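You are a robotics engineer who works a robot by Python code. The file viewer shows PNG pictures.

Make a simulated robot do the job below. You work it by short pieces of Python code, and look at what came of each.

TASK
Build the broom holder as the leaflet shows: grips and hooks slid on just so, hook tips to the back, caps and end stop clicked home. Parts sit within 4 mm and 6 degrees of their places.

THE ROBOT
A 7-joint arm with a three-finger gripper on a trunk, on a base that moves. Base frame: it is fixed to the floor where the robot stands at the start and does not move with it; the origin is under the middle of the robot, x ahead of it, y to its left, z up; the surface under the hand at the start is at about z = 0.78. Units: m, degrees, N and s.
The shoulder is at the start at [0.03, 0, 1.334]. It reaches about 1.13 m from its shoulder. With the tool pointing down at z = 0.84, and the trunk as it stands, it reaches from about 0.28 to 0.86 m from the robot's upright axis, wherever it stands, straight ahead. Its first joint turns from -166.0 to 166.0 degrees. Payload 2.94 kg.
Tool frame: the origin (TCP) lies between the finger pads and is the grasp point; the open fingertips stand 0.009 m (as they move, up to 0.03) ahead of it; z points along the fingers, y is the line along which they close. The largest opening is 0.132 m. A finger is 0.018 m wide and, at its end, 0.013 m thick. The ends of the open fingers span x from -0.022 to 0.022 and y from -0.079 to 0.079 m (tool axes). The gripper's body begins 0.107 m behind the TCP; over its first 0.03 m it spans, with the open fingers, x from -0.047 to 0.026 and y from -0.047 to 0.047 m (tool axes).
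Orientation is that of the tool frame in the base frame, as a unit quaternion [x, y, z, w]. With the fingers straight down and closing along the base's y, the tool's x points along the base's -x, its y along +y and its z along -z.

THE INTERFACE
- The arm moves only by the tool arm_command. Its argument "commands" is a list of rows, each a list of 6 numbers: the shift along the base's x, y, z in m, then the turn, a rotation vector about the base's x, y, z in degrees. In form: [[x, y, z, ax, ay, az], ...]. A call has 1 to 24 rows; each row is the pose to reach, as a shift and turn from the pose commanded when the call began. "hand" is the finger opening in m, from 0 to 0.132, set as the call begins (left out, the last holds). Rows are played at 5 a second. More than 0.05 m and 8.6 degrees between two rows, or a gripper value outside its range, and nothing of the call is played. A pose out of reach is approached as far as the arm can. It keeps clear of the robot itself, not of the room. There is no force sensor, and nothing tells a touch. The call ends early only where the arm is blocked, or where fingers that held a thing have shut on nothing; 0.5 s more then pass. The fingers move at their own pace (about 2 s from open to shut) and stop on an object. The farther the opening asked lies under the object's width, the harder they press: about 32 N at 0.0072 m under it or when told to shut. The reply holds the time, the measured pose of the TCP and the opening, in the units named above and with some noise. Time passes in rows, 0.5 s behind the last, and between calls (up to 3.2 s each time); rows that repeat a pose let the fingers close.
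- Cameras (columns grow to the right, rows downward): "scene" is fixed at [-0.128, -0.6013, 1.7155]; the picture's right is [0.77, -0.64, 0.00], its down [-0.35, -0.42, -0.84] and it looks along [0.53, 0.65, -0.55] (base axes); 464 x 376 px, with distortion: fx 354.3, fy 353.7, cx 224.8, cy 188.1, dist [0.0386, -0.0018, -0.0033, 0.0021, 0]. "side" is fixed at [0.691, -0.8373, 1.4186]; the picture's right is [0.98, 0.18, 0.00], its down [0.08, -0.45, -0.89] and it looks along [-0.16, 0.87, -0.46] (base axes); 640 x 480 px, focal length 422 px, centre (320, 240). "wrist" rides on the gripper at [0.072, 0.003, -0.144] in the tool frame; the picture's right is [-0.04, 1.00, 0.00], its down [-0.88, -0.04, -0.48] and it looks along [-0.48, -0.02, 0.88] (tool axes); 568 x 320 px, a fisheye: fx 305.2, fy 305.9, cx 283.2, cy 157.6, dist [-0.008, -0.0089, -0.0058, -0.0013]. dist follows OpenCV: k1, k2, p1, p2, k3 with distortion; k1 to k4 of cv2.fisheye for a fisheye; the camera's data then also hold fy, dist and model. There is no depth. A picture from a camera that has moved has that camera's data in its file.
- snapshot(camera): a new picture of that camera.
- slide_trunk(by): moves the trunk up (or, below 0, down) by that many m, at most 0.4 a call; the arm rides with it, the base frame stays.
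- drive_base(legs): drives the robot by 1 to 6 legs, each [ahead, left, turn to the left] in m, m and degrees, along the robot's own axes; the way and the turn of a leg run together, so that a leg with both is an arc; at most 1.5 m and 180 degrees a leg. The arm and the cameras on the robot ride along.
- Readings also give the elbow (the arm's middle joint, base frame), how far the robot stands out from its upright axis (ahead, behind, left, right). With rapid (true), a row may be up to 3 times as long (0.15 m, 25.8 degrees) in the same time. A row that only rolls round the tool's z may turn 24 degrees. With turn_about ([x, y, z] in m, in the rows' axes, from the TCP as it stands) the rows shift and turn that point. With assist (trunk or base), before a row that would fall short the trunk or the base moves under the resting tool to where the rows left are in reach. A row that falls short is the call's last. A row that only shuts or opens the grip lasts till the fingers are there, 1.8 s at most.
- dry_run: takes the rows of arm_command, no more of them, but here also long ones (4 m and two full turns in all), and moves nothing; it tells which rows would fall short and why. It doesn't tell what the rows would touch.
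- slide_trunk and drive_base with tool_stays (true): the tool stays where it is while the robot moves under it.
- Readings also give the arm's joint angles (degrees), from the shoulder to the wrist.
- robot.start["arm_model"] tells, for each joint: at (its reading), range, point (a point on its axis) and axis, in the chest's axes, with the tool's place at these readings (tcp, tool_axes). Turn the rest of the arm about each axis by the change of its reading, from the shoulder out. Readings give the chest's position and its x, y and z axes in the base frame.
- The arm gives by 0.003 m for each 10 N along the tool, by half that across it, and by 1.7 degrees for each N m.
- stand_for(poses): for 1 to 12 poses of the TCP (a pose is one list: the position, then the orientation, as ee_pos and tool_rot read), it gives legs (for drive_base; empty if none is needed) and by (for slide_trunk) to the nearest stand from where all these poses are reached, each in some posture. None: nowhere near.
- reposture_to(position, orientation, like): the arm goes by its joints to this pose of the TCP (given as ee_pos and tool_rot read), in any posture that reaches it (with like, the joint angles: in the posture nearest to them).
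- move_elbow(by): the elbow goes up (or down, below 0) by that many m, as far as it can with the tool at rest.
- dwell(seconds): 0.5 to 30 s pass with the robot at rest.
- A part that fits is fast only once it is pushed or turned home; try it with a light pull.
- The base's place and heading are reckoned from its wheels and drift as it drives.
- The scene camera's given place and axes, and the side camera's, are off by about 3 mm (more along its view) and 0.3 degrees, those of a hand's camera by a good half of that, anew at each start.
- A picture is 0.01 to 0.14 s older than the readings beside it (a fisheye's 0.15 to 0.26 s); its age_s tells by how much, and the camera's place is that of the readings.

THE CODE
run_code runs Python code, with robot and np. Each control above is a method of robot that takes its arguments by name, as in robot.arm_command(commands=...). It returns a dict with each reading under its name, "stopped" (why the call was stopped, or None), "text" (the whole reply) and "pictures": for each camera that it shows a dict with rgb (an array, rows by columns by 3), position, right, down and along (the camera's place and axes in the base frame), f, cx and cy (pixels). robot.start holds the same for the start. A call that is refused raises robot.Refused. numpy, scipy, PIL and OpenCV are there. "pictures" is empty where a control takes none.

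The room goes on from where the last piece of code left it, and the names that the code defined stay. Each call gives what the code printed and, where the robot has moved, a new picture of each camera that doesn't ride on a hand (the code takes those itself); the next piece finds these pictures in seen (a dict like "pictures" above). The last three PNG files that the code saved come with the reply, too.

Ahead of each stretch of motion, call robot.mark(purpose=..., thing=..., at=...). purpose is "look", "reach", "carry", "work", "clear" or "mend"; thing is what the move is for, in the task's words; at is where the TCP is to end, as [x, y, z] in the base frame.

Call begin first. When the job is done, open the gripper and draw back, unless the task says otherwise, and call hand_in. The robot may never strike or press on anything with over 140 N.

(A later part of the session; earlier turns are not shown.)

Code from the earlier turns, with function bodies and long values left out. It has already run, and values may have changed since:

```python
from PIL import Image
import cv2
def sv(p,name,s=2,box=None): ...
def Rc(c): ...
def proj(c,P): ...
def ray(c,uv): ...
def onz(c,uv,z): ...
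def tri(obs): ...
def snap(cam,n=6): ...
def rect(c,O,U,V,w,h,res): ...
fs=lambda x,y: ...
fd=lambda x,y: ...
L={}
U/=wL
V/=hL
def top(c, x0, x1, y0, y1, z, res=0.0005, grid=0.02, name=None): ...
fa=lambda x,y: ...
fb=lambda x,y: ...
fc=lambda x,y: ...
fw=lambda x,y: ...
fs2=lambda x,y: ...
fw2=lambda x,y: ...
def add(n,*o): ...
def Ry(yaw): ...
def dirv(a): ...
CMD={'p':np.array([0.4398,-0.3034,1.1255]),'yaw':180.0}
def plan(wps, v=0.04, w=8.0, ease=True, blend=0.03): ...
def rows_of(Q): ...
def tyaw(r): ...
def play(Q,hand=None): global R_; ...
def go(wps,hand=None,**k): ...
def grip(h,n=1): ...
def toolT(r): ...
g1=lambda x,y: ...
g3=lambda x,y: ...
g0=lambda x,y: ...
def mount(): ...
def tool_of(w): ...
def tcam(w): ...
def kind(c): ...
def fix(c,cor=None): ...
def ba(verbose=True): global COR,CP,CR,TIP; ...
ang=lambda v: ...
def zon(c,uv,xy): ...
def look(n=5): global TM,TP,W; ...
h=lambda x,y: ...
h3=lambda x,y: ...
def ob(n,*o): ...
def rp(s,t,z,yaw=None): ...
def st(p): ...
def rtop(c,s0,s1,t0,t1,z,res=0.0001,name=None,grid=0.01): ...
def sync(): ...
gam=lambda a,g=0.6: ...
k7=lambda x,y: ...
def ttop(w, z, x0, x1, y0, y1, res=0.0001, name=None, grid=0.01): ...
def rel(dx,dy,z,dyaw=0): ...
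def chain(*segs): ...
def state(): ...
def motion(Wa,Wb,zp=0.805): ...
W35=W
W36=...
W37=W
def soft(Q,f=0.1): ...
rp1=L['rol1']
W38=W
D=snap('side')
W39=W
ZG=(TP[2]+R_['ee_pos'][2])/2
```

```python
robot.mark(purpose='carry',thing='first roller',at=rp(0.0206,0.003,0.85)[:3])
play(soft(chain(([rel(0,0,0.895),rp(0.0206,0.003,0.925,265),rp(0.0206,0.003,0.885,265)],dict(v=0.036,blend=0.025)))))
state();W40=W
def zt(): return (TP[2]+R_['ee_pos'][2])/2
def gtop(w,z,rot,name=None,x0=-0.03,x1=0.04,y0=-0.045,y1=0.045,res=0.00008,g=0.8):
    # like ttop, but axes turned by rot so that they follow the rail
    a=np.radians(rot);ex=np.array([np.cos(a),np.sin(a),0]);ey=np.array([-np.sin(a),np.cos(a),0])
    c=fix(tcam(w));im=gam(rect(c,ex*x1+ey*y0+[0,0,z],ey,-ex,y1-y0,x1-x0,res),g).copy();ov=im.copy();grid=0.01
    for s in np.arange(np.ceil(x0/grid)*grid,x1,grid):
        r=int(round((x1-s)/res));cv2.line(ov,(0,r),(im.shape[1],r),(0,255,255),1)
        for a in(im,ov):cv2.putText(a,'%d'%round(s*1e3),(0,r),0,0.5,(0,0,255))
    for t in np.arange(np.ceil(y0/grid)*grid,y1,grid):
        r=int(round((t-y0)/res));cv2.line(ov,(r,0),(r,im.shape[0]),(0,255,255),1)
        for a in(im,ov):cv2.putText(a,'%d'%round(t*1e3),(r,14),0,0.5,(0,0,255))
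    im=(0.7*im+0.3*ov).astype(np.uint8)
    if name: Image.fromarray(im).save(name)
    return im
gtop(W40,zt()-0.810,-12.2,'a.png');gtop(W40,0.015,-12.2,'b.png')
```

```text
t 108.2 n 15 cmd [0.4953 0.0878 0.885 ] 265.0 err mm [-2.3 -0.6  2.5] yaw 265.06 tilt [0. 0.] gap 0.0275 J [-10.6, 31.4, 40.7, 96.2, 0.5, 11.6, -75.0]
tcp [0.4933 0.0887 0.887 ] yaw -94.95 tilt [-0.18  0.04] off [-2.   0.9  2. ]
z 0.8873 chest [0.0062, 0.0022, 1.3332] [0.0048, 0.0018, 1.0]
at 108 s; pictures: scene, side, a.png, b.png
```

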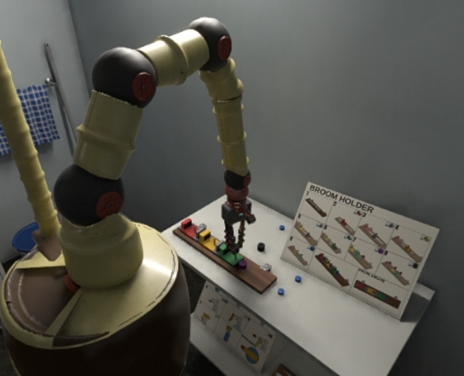

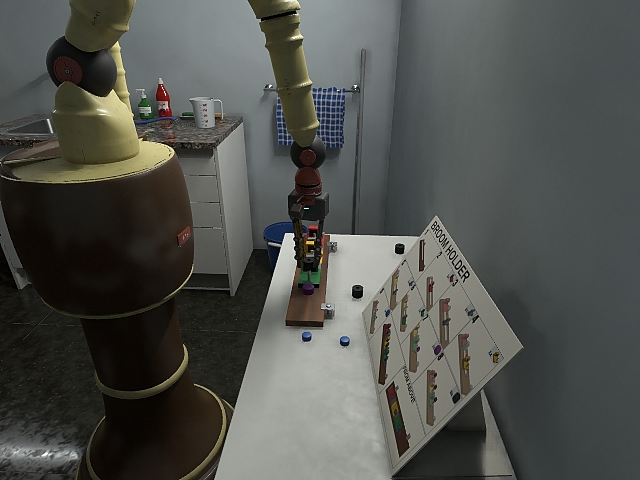

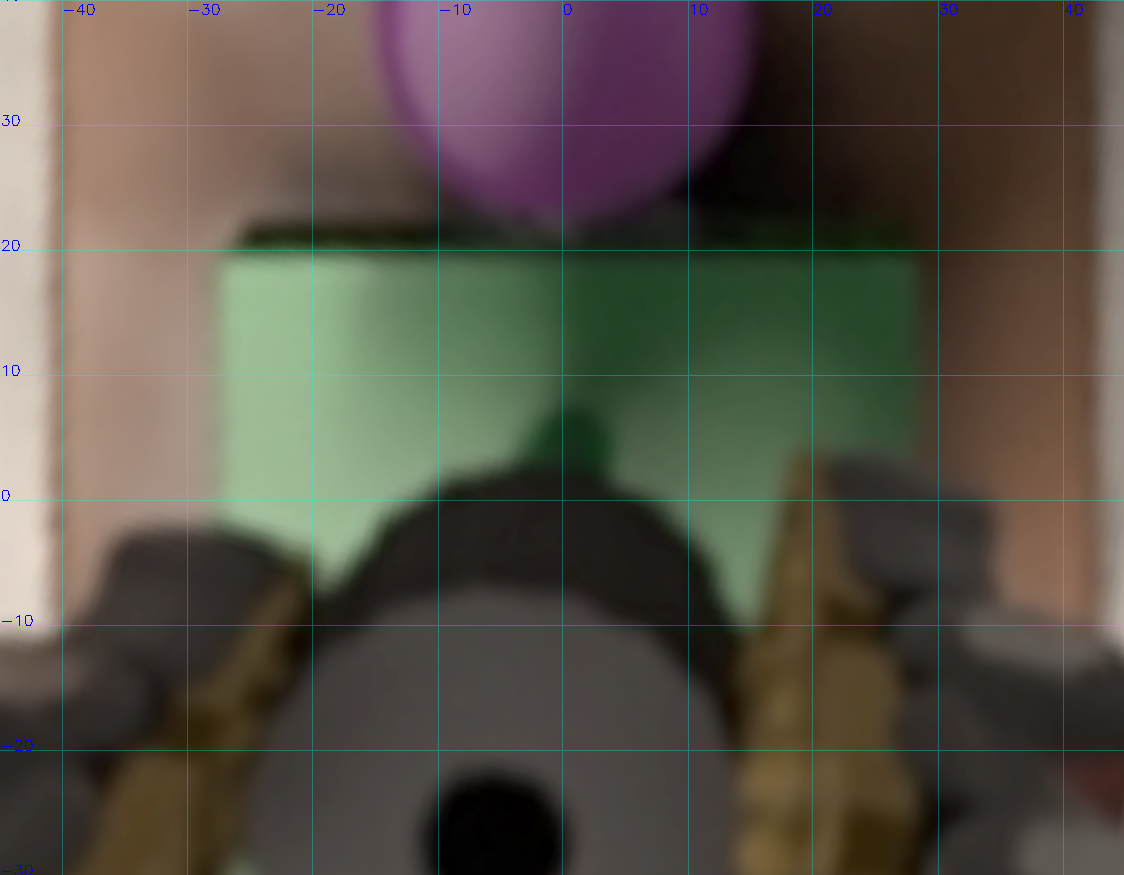

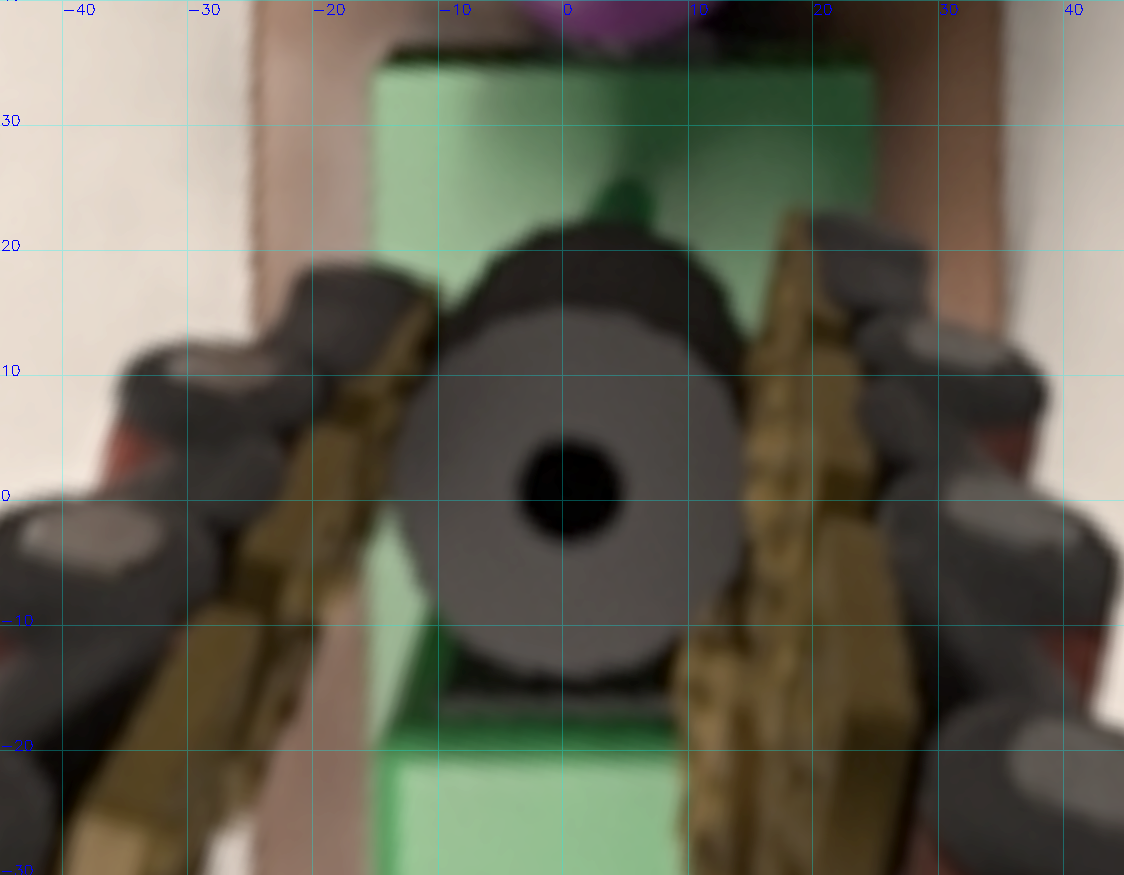

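```python
def grel(dx,dy,z):
    p=CMD['p']-dirv(97.2)*dx-dirv(7.2)*dy;return [p[0],p[1],z,CMD['yaw']]
play([grel(0.0025,-0.0003,0.8835),grel(0.0026,-0.0003,0.8825)])
state();gtop(W,zt()-0.810,-12.2,'a.png');print(st(CMD['p']))
```

```text
t 108.8 n 2 cmd [0.496  0.0853 0.8825] 265.0 err mm [-1.9  0.6  1.1] yaw 265.06 tilt [-0.16  0.01] gap 0.0275 J [-10.2, 31.7, 40.8, 96.0, 0.4, 11.4, -75.3]
tcp [0.4954 0.087  0.8835] yaw -95.07 tilt [-0.19  0.02] off [-0.6  1.7  1. ]
z 0.8836 chest [0.0064, 0.0019, 1.3332] [0.005, 0.0016, 1.0]
[0.01799922 0.00329319 0.8825    ]
at 109 s; pictures: scene, side, a.png
```

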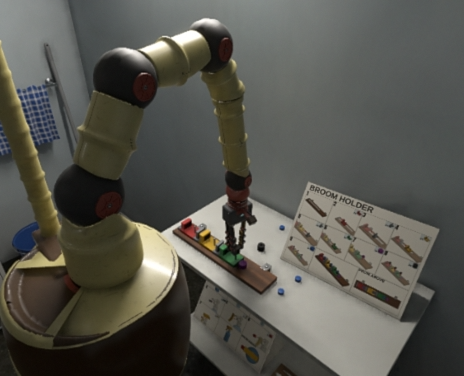

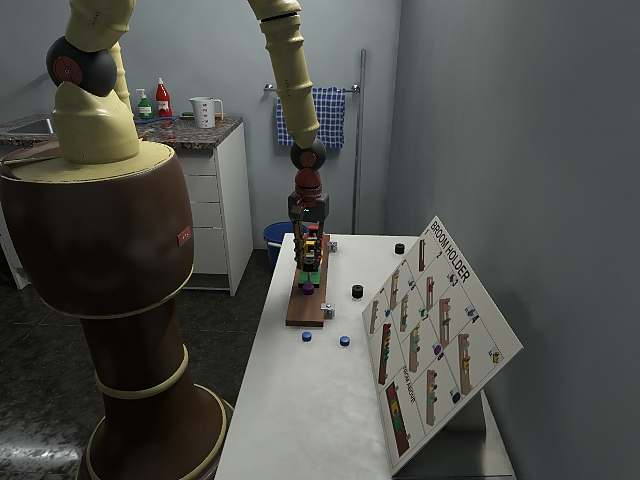

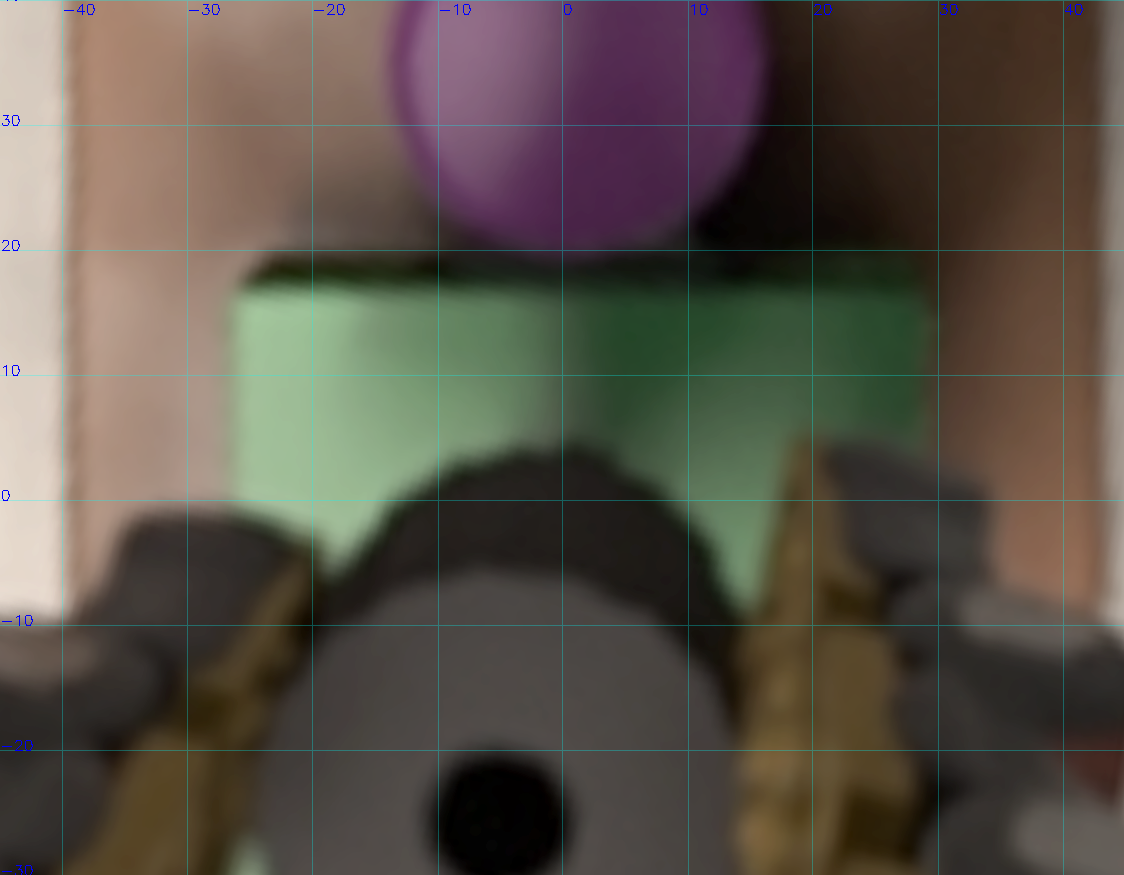

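```python
def thread(dx,dy,zs,zend):
    play([grel(dx,dy,z) for z in zs]);state();lag=zt()-CMD['p'][2];print('lag',round(lag*1e3,1))
    if lag<0.0038:
        play(soft(plan([grel(0,0,zend)],v=0.007,ease=False),0.3));state();return True
    return False
ok=thread(-0.0001,0.0005,(0.8815,0.8795,0.877,0.8755),ZG+0.0315-0.002)
gtop(W,zt()-0.810,-12.2,'a.png');gtop(W,0.015,-12.2,'b.png');print(ok)
```

```text
t 110.0 n 4 cmd [0.4955 0.0853 0.8755] 265.0 err mm [-2.  -1.1  2.1] yaw 265.06 tilt [-0.16  0.01] gap 0.0275 J [-10.1, 32.7, 41.0, 95.3, 0.3, 10.8, -75.3]
tcp [0.4939 0.0855 0.8758] yaw -94.94 tilt [-0.23  0.07] off [-1.5  0.2  0.3]
z 0.8767 chest [0.0065, 0.002, 1.3332] [0.005, 0.0017, 1.0]
lag 1.2
t 111.3 n 5 cmd [0.4955 0.0853 0.8475] 265.0 err mm [-1.5  0.2  3.1] yaw 265.06 tilt [-0.16  0.01] gap 0.0275 J [-10.2, 36.0, 41.7, 92.9, 0.4, 9.3, -75.3]
tcp [0.4948 0.0858 0.8498] yaw -94.98 tilt [-0.22 -0.05] off [-0.6  0.5  2.3]
z 0.8502 chest [0.0064, 0.0019, 1.3332] [0.005, 0.0016, 1.0]
True
at 111 s; pictures: scene, side, a.png, b.png
```

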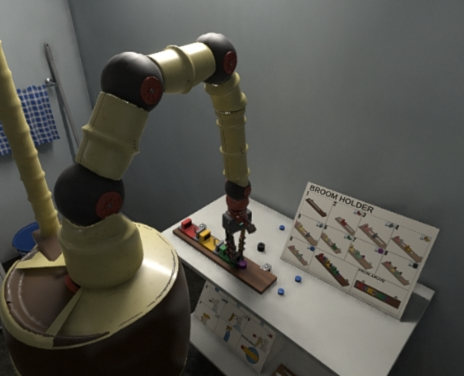

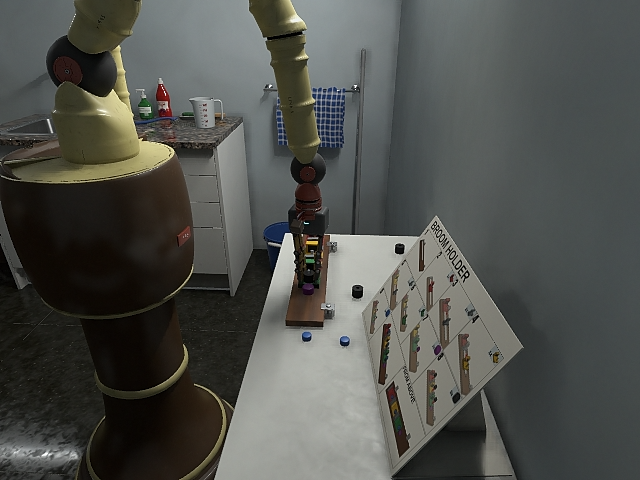

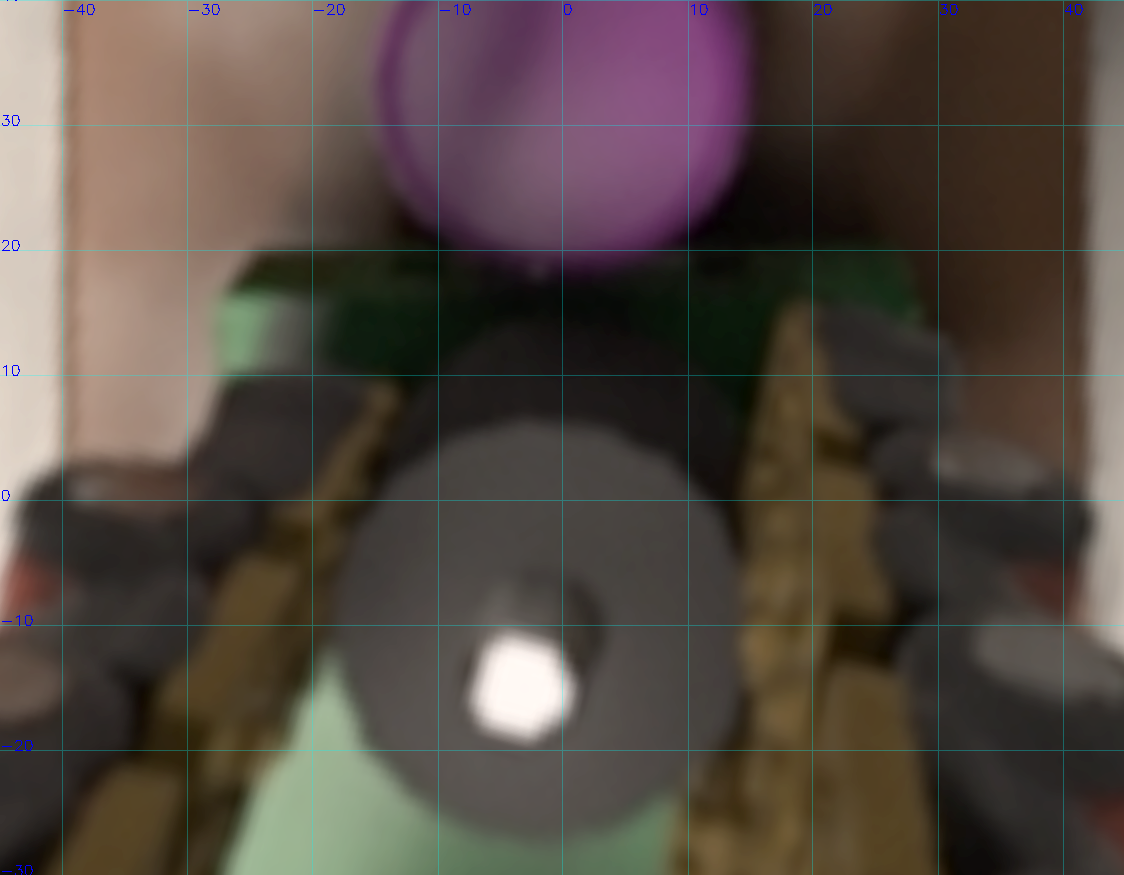

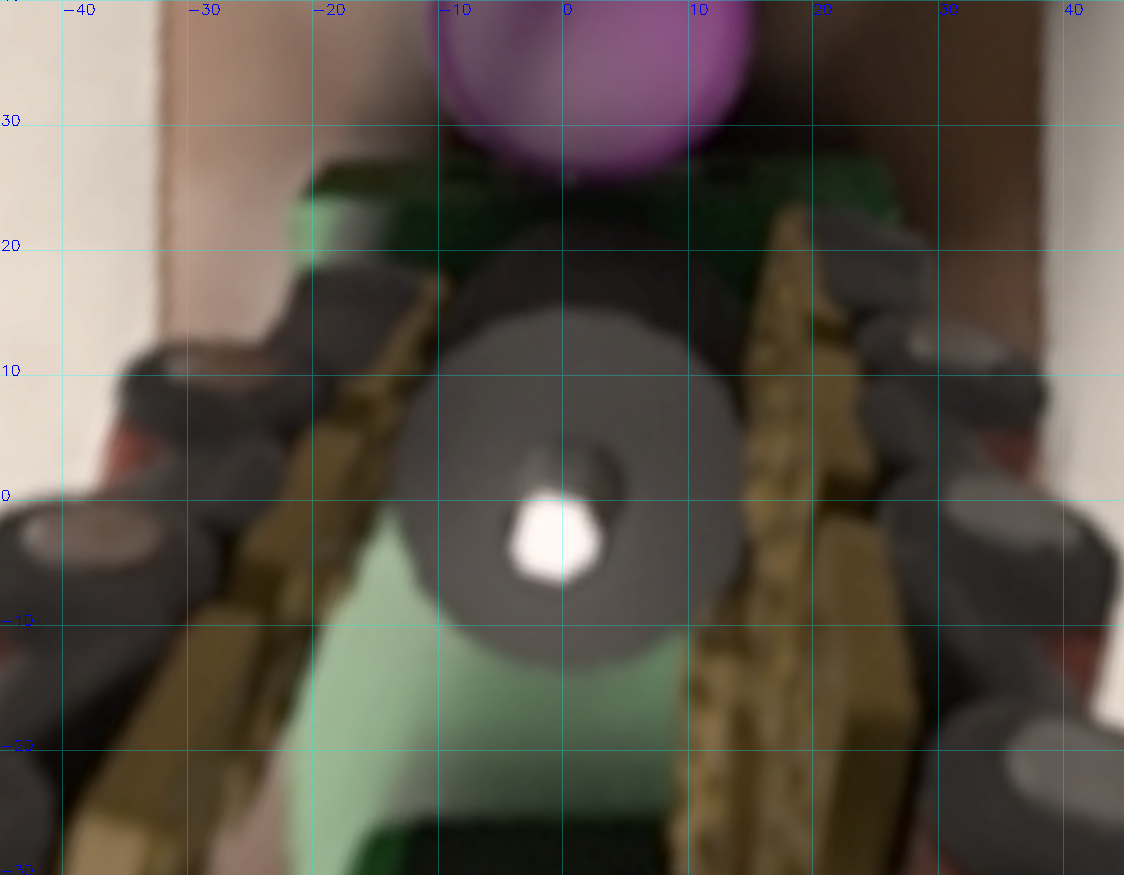

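```python
robot.mark(purpose='clear',thing='first roller',at=rel(0,0,0.90)[:3])
grip(0.039,1)
q=L['rol2']
robot.mark(purpose='reach',thing='second roller',at=[q[0],q[1],0.818])
play(soft(plan([rel(0,0,0.905),[q[0]+0.001,q[1],0.89,265],[q[0]+0.001,q[1],0.845,265]],v=0.04,blend=0.02)))
state();W41=W
sv(W41,'a.png',2.5);ttop(W41,zt()-0.803,-0.03,0.03,-0.04,0.04,name='b.png')
```

```text
t 112.0 n 1 cmd [0.4955 0.0853 0.8475] 265.0 err mm [-1.6 -0.3  2.7] yaw 265.06 tilt [-0.17 -0.15] gap 0.0387 J [-10.2, 36.0, 41.8, 92.9, 0.1, 9.3, -75.0]
t 114.1 n 9 cmd [0.6234 0.0866 0.845 ] 265.0 err mm [-1.6 -1.1  1.5] yaw 265.06 tilt [-0.17 -0.15] gap 0.0387 J [-8.2, 47.2, 33.3, 76.3, 0.0, 23.1, -77.0]
tcp [0.6216 0.0876 0.845 ] yaw -94.98 tilt [-0.26 -0.12] off [-1.7  1.1  0. ]
z 0.8458 chest [0.0081, 0.0018, 1.3336] [0.0058, 0.0017, 1.0]
at 114 s; pictures: scene, side, a.png, b.png
```

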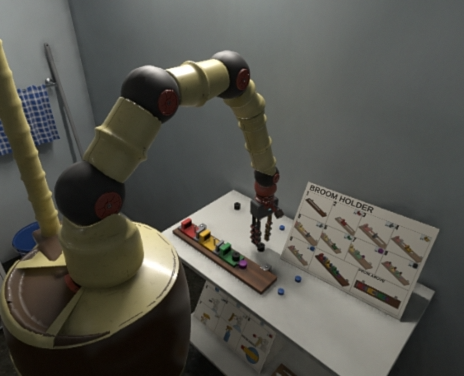

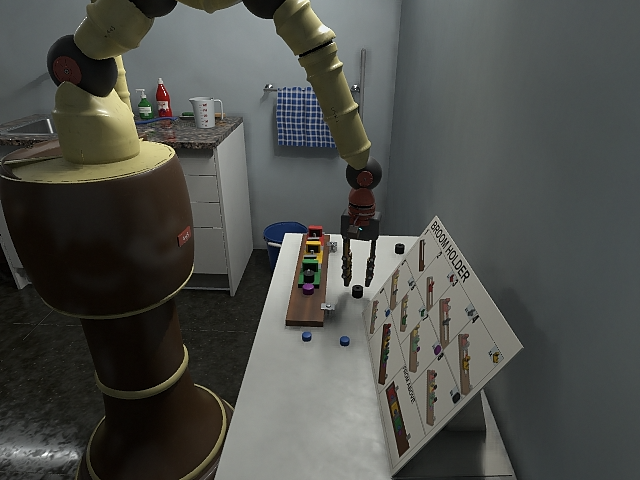

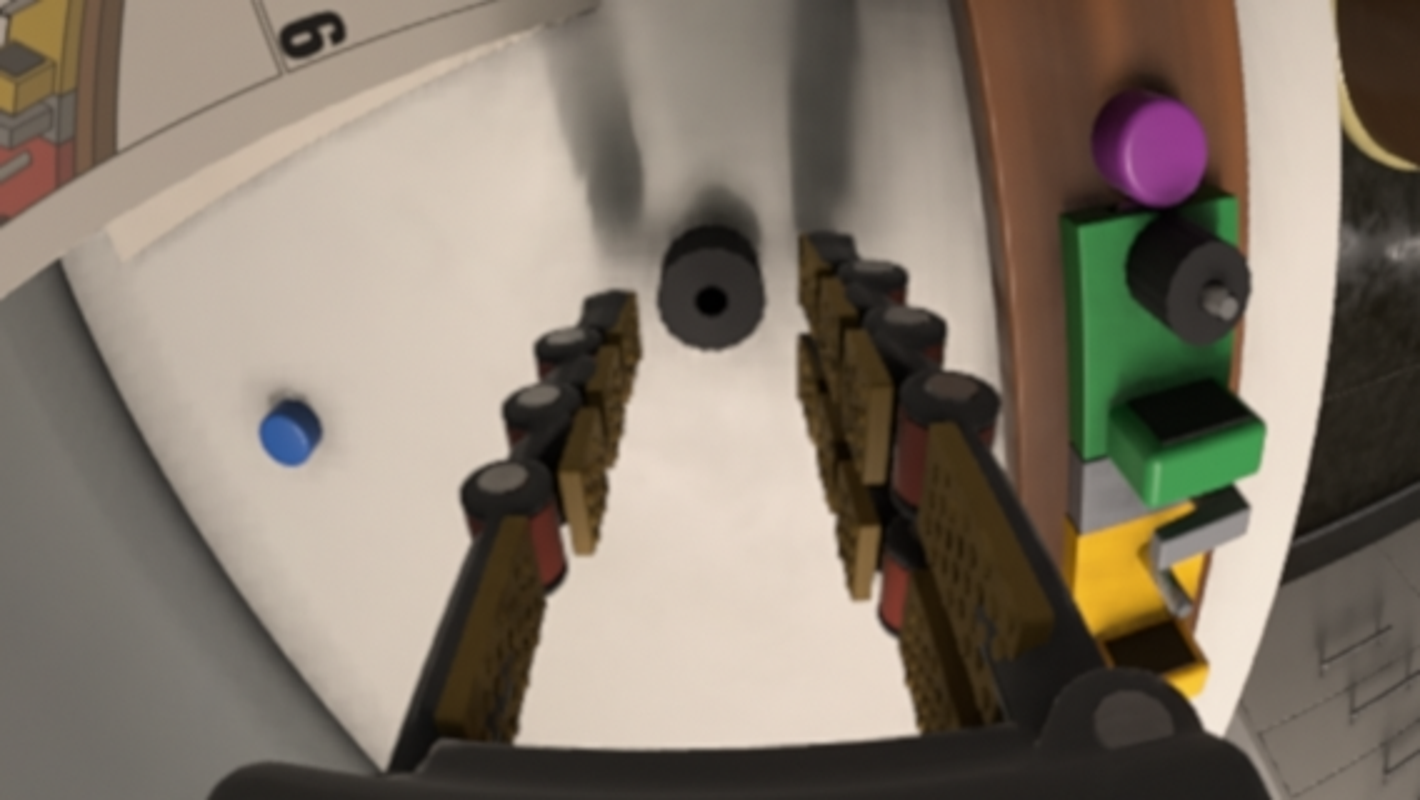

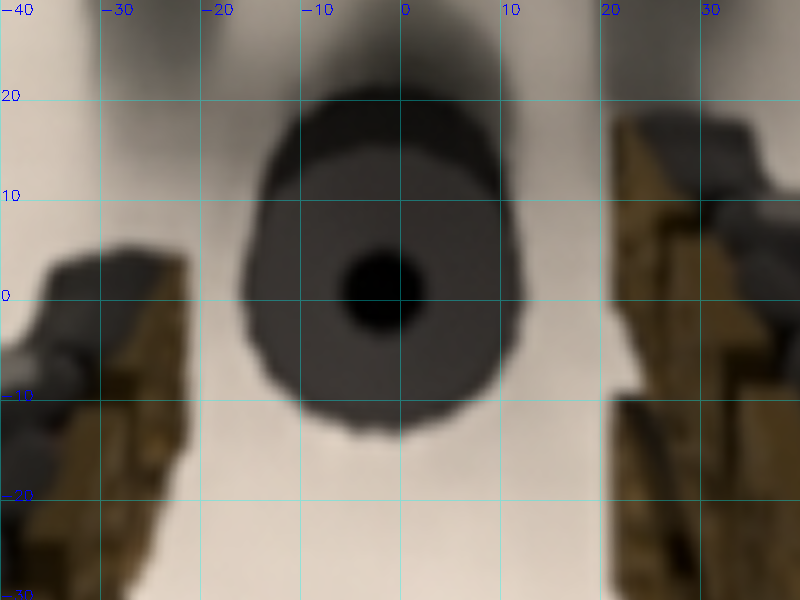

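```python
go([rel(0.0008,-0.002,0.816)],v=0.02)
grip(0.018,1)
state();ZG=zt()
assert 0.025<R_['finger_gap']<0.030
robot.mark(purpose='carry',thing='second roller',at=rp(0.124,0.003,0.85)[:3])
play(soft(plan([rel(0,0,0.915),rp(0.1235,0.004,0.925,265),rp(0.1235,0.004,0.8845,265)],v=0.036,blend=0.025)))
state();W42=W
gtop(W,zt()-0.810,-12.2,'a.png');gtop(W,ZG-0.8035,-12.2,'b.png')
```

```text
t 115.3 n 4 cmd [0.6253 0.0856 0.816 ] 265.0 err mm [-0.9 -1.   1. ] yaw 265.06 tilt [-0.17 -0.15] gap 0.0387 J [-8.1, 50.9, 33.3, 73.7, 0.0, 22.0, -77.1]
t 116.5 n 1 cmd [0.6253 0.0856 0.816 ] 265.0 err mm [-0.6 -1.   1.3] yaw 265.22 tilt [-0.25 -0.23] gap 0.0278 J [-8.1, 50.9, 33.3, 73.6, -0.1, 22.2, -76.9]
tcp [0.6231 0.086  0.8183] yaw -95.01 tilt [-0.45 -0.15] off [-2.2  0.4  2.3]
z 0.8178 chest [0.0082, 0.0017, 1.3336] [0.0059, 0.0017, 1.0]
t 119.4 n 12 cmd [0.4832 0.19   0.8845] 265.0 err mm [-1.1  0.1  1.9] yaw 265.22 tilt [-0.01 -0.16] gap 0.0278 J [-22.7, 32.2, 40.8, 93.1, -0.4, 13.6, -62.0]
tcp [0.4828 0.1903 0.8858] yaw -94.91 tilt [-0.14 -0.18] off [-0.3  0.3  1.3]
z 0.8861 chest [0.0052, 0.0027, 1.3332] [0.0043, 0.0026, 1.0]
at 119 s; pictures: scene, side, a.png, b.png
```

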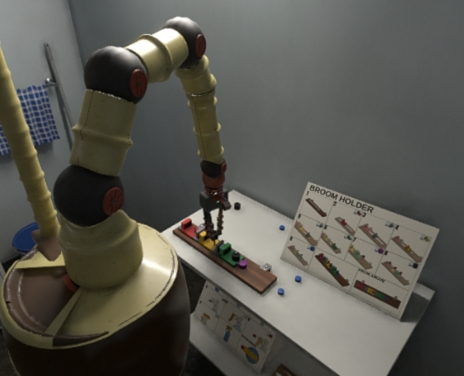

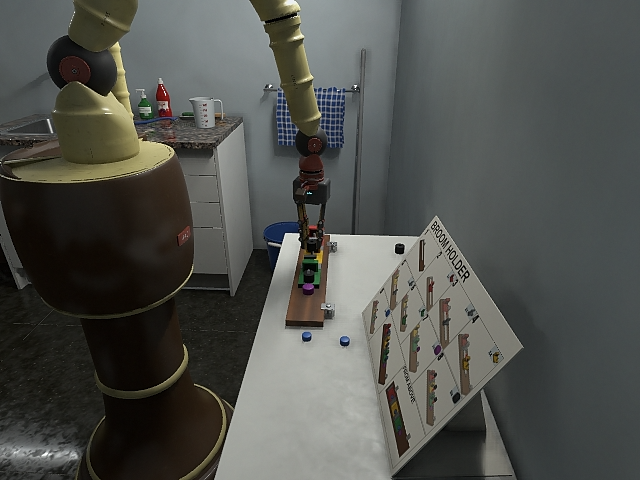

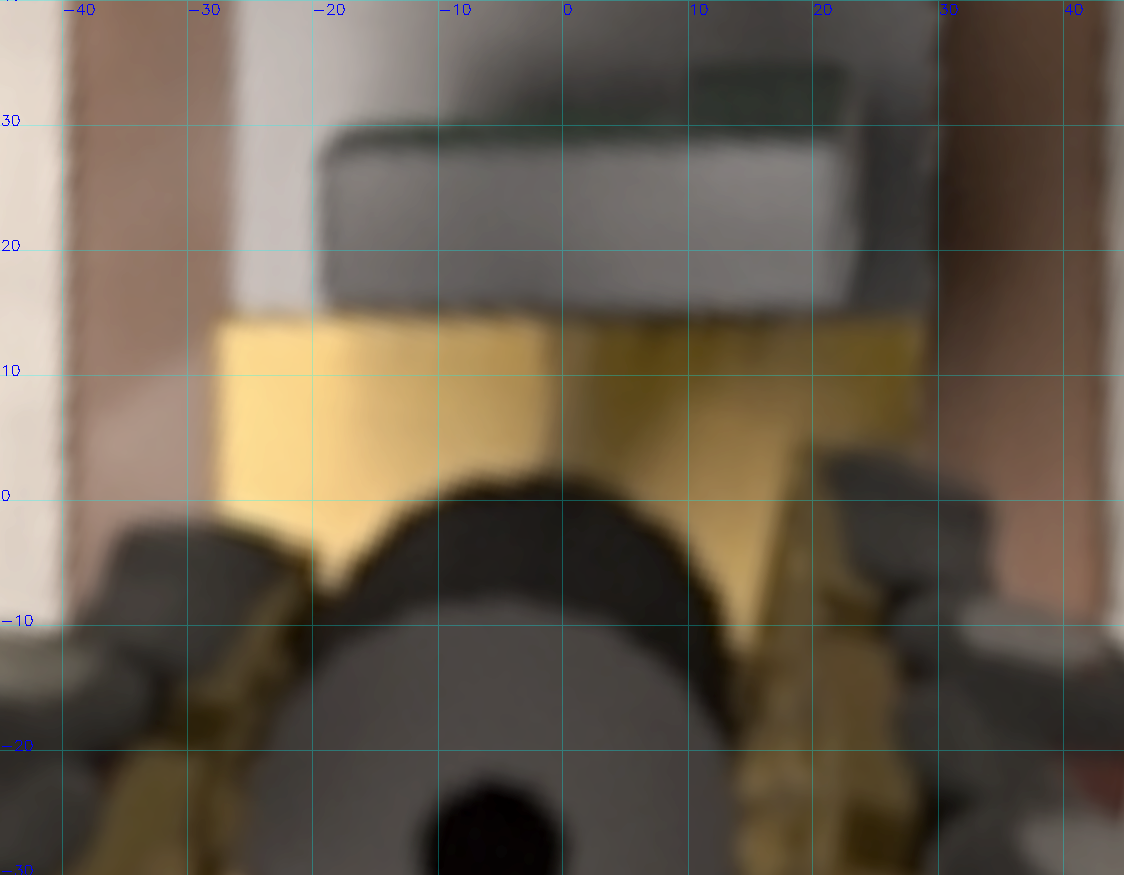

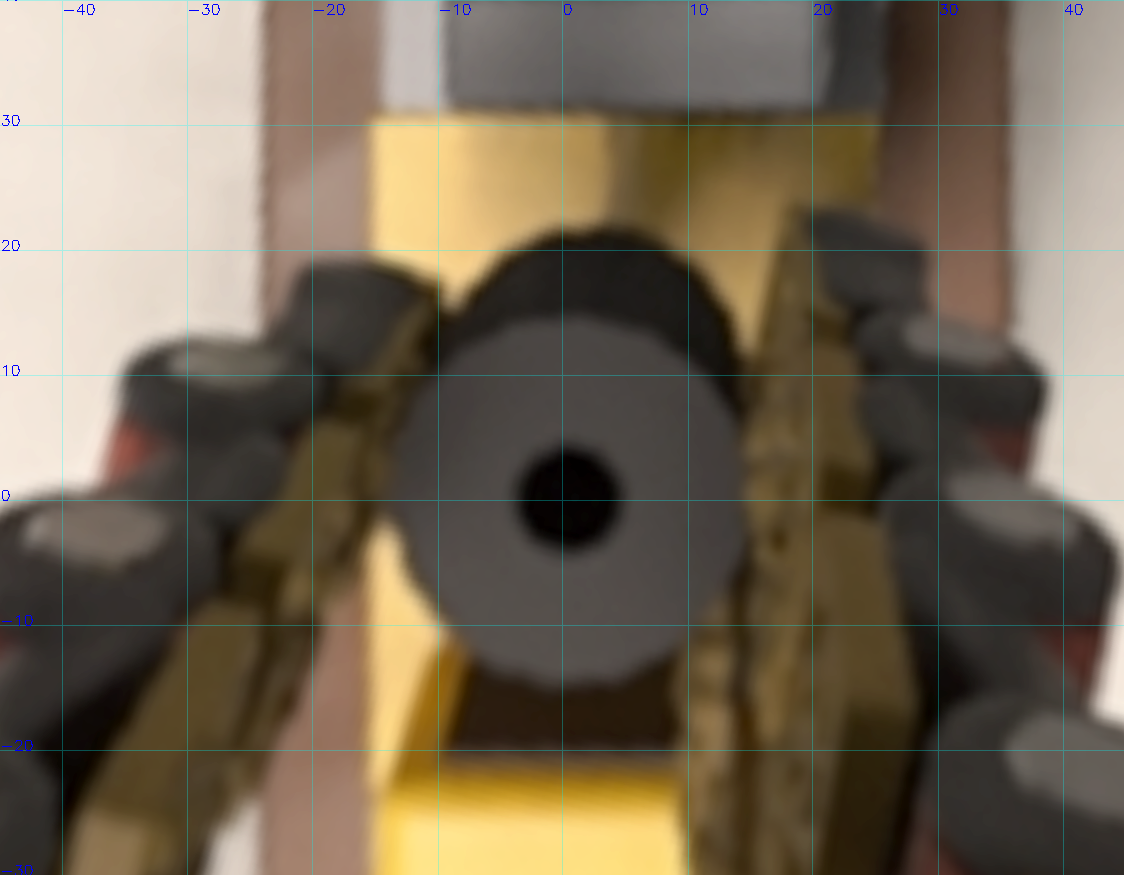

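```python
play([grel(-0.0015,-0.0001,0.8832),grel(-0.0016,-0.0001,0.8825)])
state();gtop(W,zt()-0.810,-12.2,'a.png');print(st(CMD['p']))
```

```text
t 120.1 n 2 cmd [0.4831 0.1916 0.8825] 265.0 err mm [-0.1 -0.2  1.3] yaw 265.22 tilt [ 0.08 -0.08] gap 0.0278 J [-22.8, 32.5, 40.8, 92.9, -0.3, 13.6, -62.0]
tcp [0.4821 0.1921 0.8843] yaw -94.98 tilt [-0.12 -0.14] off [-1.   0.5  1.8]
z 0.8841 chest [0.0057, 0.0029, 1.3332] [0.0047, 0.0028, 1.0]
[0.12509973 0.00410419 0.8825    ]
at 120 s; pictures: scene, side, a.png
```

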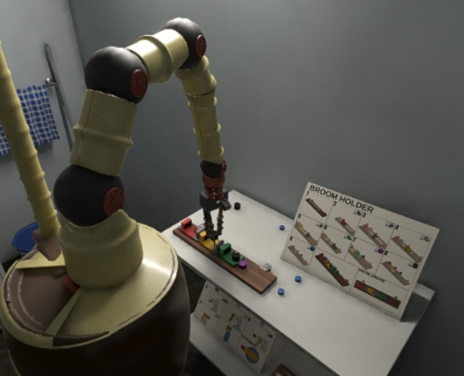

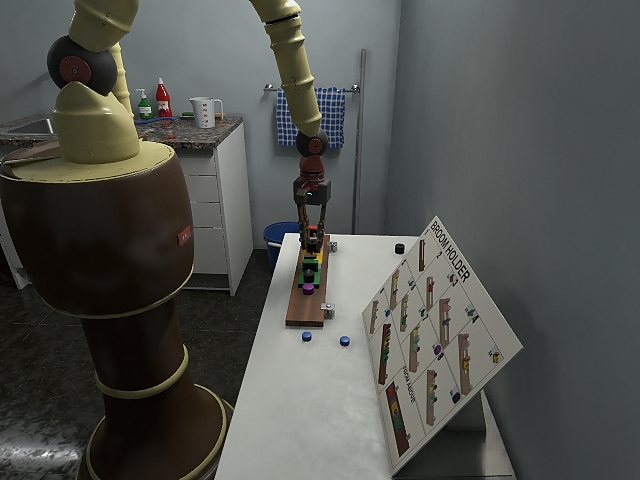

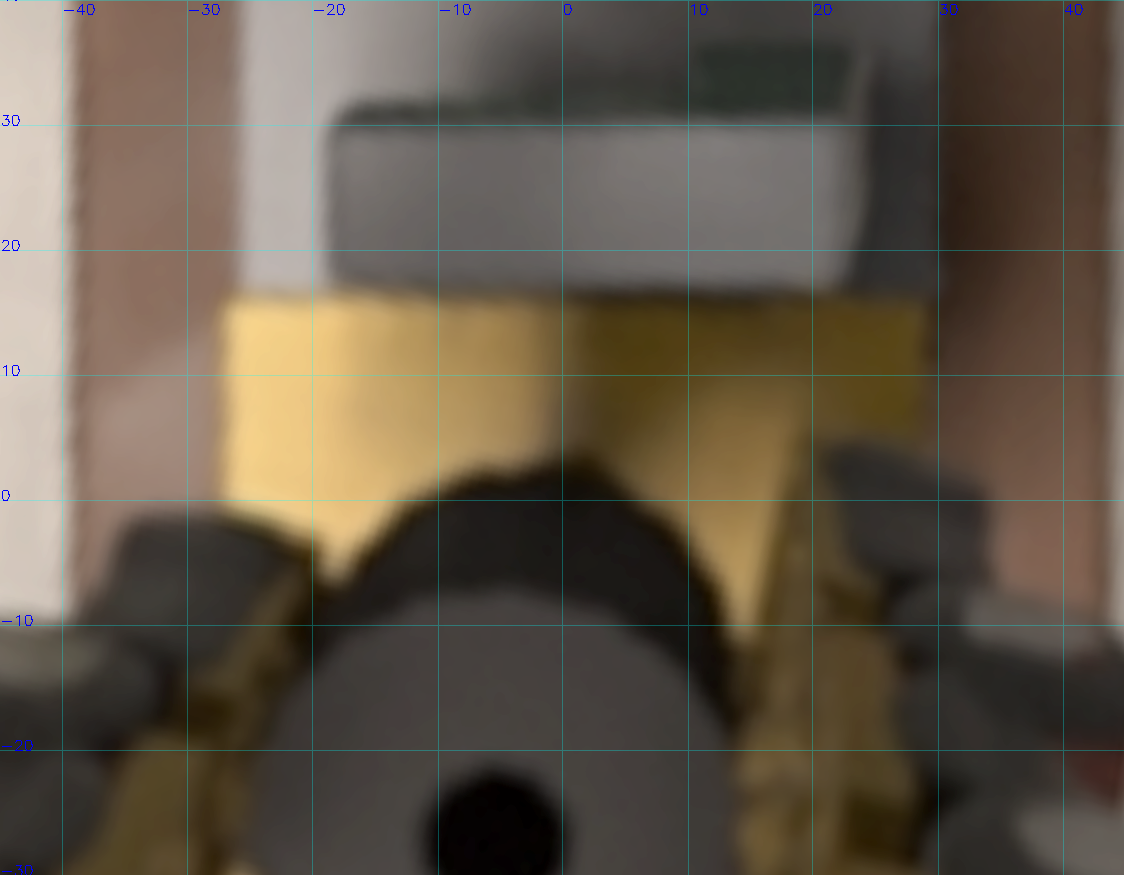

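```python
ok=thread(0,0.0002,(0.8815,0.8795,0.877,0.8755),ZG+0.0315-0.002)
gtop(W,zt()-0.810,-12.2,'a.png');print(ok,st(CMD['p']))
```

```text
t 121.2 n 4 cmd [0.4829 0.1916 0.8755] 265.0 err mm [-0.9  0.3  0.4] yaw 265.22 tilt [ 0.08 -0.08] gap 0.0278 J [-22.8, 33.4, 41.1, 92.3, -0.3, 12.9, -62.0]
tcp [0.4828 0.1911 0.8757] yaw -94.87 tilt [ 0.04 -0.1 ] off [-0.  -0.5  0.2]
z 0.8758 chest [0.0065, 0.0039, 1.3338] [0.0048, 0.0027, 1.0]
lag 0.3
t 122.6 n 6 cmd [0.4829 0.1916 0.8473] 265.0 err mm [-1.7 -0.4  1.8] yaw 265.22 tilt [ 0.08 -0.08] gap 0.0278 J [-22.9, 36.7, 41.8, 90.0, -0.5, 11.2, -61.8]
tcp [0.4818 0.1925 0.8495] yaw -94.96 tilt [-0.02 -0.13] off [-1.1  0.9  2.2]
z 0.8493 chest [0.0064, 0.0037, 1.3338] [0.0047, 0.0027, 1.0]
True [0.12510026 0.00390419 0.8472836 ]
at 123 s; pictures: scene, side, a.png
```

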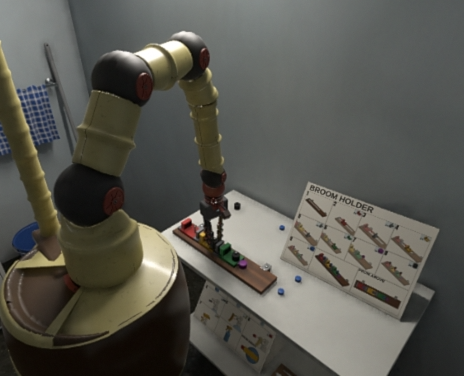

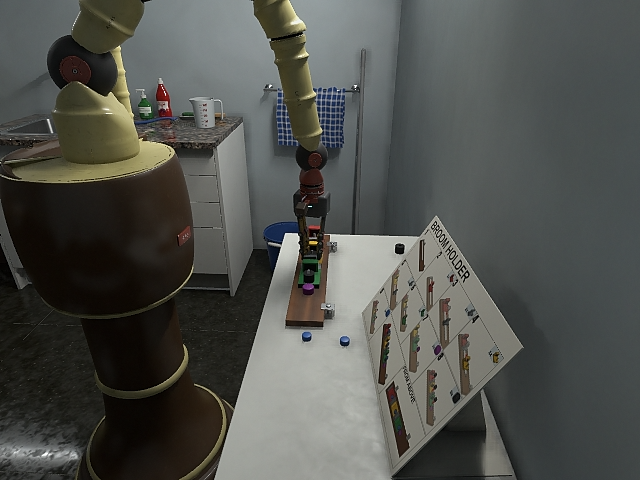

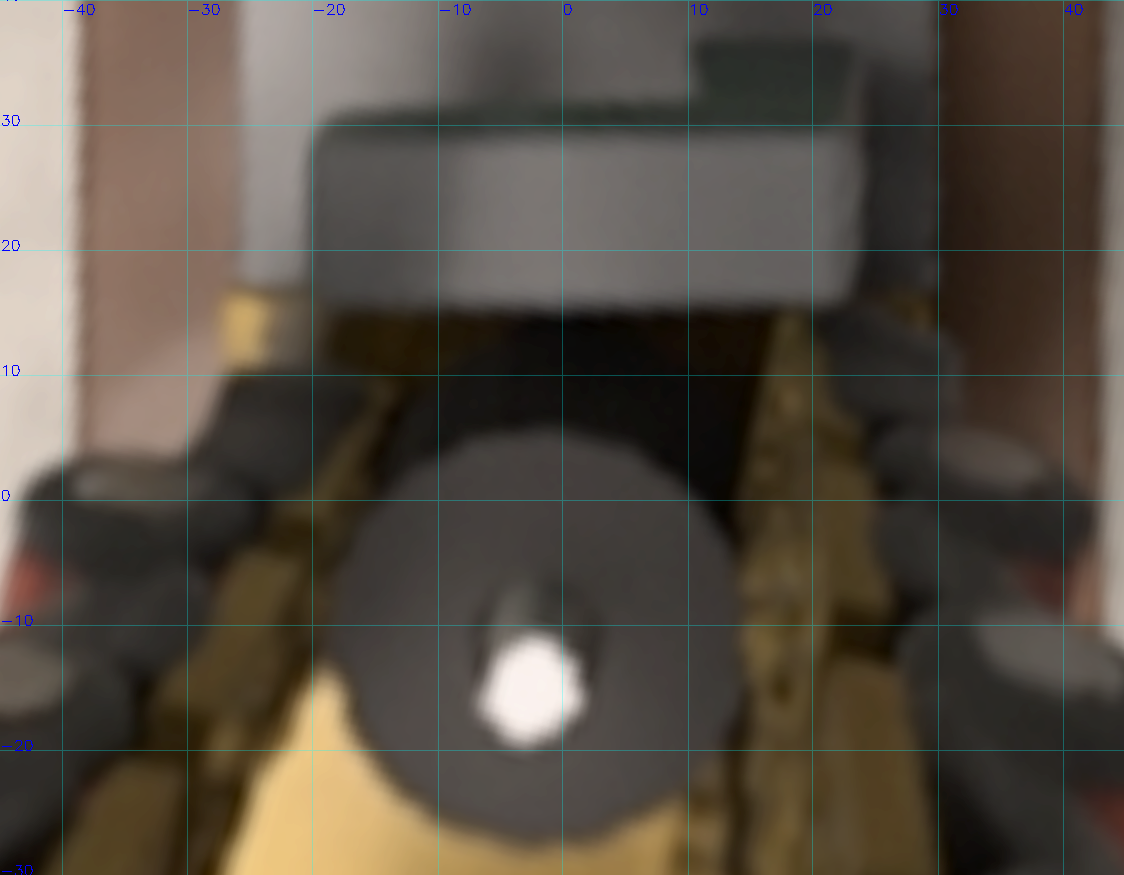

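```python
robot.mark(purpose='clear',thing='second roller',at=rel(0,0,0.90)[:3])
grip(0.039,1)
q=L['rol3']
robot.mark(purpose='reach',thing='third roller',at=[q[0],q[1],0.818])
play(soft(plan([rel(0,0,0.915),[q[0]+0.002,q[1],0.89,265],[q[0]+0.002,q[1],0.845,265]],v=0.04,blend=0.02)))
state();W43=W
sv(W43,'a.png',2.5);ttop(W43,zt()-0.803,-0.03,0.03,-0.04,0.04,name='b.png')
```

```text
t 123.6 n 1 cmd [0.4829 0.1916 0.8473] 265.0 err mm [-1.9 -1.3  0.6] yaw 265.22 tilt [-0.01 -0.16] gap 0.0389 J [-22.9, 36.8, 41.8, 89.9, -0.5, 11.2, -61.8]
t 126.5 n 13 cmd [0.7298 0.3431 0.845 ] 265.0 err mm [-1.5  0.2  0.9] yaw 265.22 tilt [-0.01 -0.16] gap 0.0389 J [-26.1, 73.0, 13.4, 46.5, -0.1, 46.7, -58.9]
tcp [0.7279 0.3438 0.846 ] yaw -94.94 tilt [-0.11 -0.2 ] off [-2.   0.8  1. ]
z 0.8459 chest [0.0102, 0.0042, 1.3318] [0.0065, 0.0038, 1.0]
at 127 s; pictures: scene, side, a.png, b.png
```

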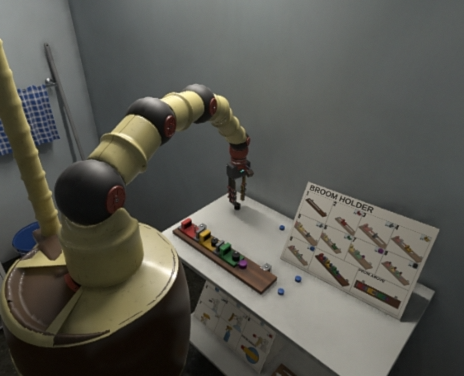

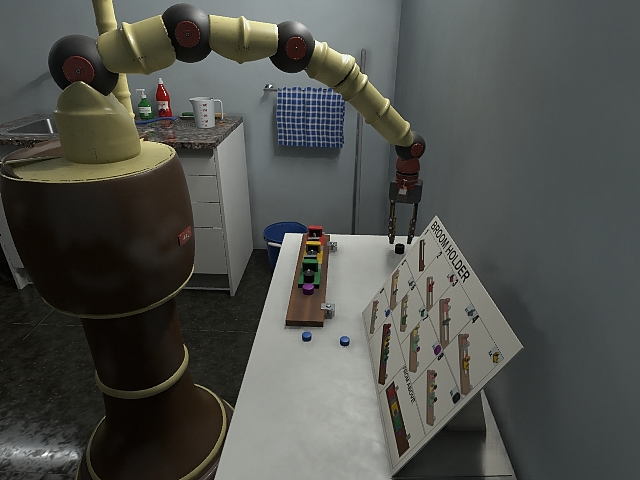

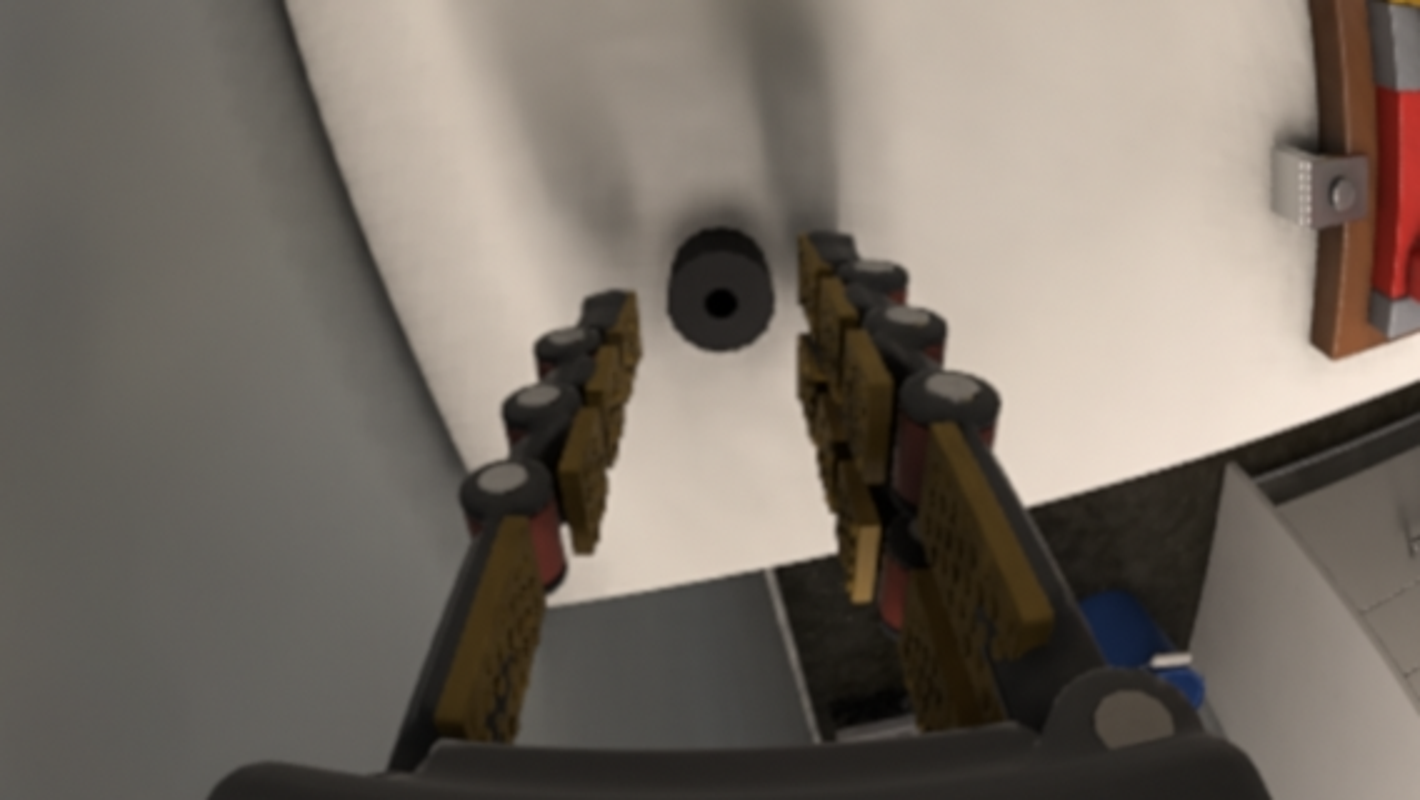

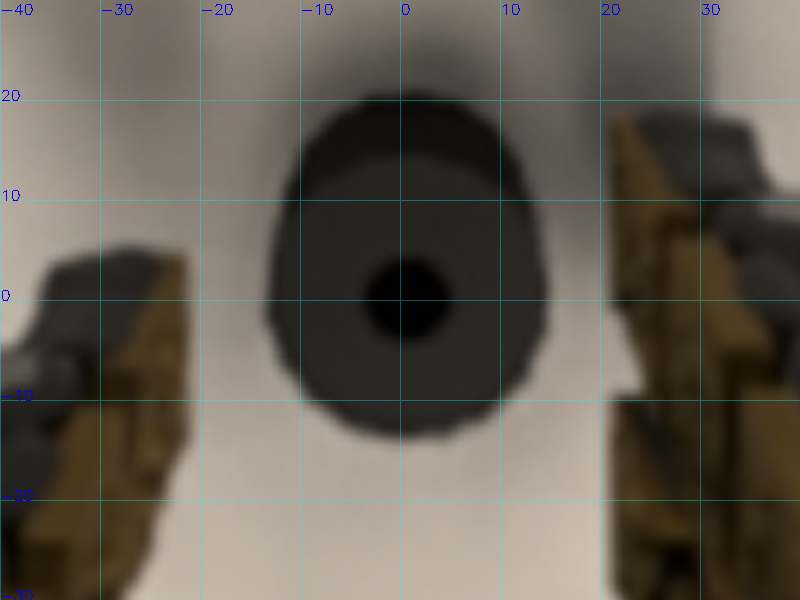

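```python
go([rel(0,0.0003,0.8165)],v=0.02)
grip(0.018,1)
state();ZG=zt()
assert 0.025<R_['finger_gap']<0.030
robot.mark(purpose='carry',thing='third roller',at=rp(0.2305,0.003,0.85)[:3])
play(soft(plan([rel(0,0,0.895),rp(0.2305,0.0035,0.928,265),rp(0.2305,0.0035,0.8845,265)],v=0.036,blend=0.025)))
state();W44=W
gtop(W,zt()-0.810,-12.2,'a.png');gtop(W,ZG-0.8035,-12.2,'b.png')
```

```text
t 127.9 n 4 cmd [0.7295 0.3431 0.8165] 265.0 err mm [-0.1  0.4  0. ] yaw 265.22 tilt [-0.01 -0.16] gap 0.0389 J [-26.1, 76.8, 12.8, 43.6, -0.1, 46.4, -58.9]
t 129.8 n 1 cmd [0.7295 0.3431 0.8165] 265.0 err mm [-0.4  0.2  0.4] yaw 265.22 tilt [-0.01 -0.16] gap 0.0276 J [-26.1, 76.7, 12.8, 43.7, -0.2, 46.5, -58.8]
tcp [0.7281 0.3435 0.8184] yaw -94.95 tilt [-0.08 -0.19] off [-1.4  0.4  1.9]
z 0.8176 chest [0.0104, 0.0043, 1.3318] [0.0066, 0.0039, 1.0]
t 133.6 n 14 cmd [0.469  0.2961 0.8845] 265.0 err mm [-2.7 -0.8  0.5] yaw 265.22 tilt [-0.09 -0.24] gap 0.0276 J [-34.1, 36.8, 36.1, 89.9, -0.4, 17.2, -50.7]
tcp [0.4667 0.2969 0.886 ] yaw -94.91 tilt [-0.21 -0.22] off [-2.3  0.8  1.5]
z 0.8855 chest [0.0056, 0.0058, 1.3328] [0.0044, 0.0036, 1.0]
at 134 s; pictures: scene, side, a.png, b.png
```

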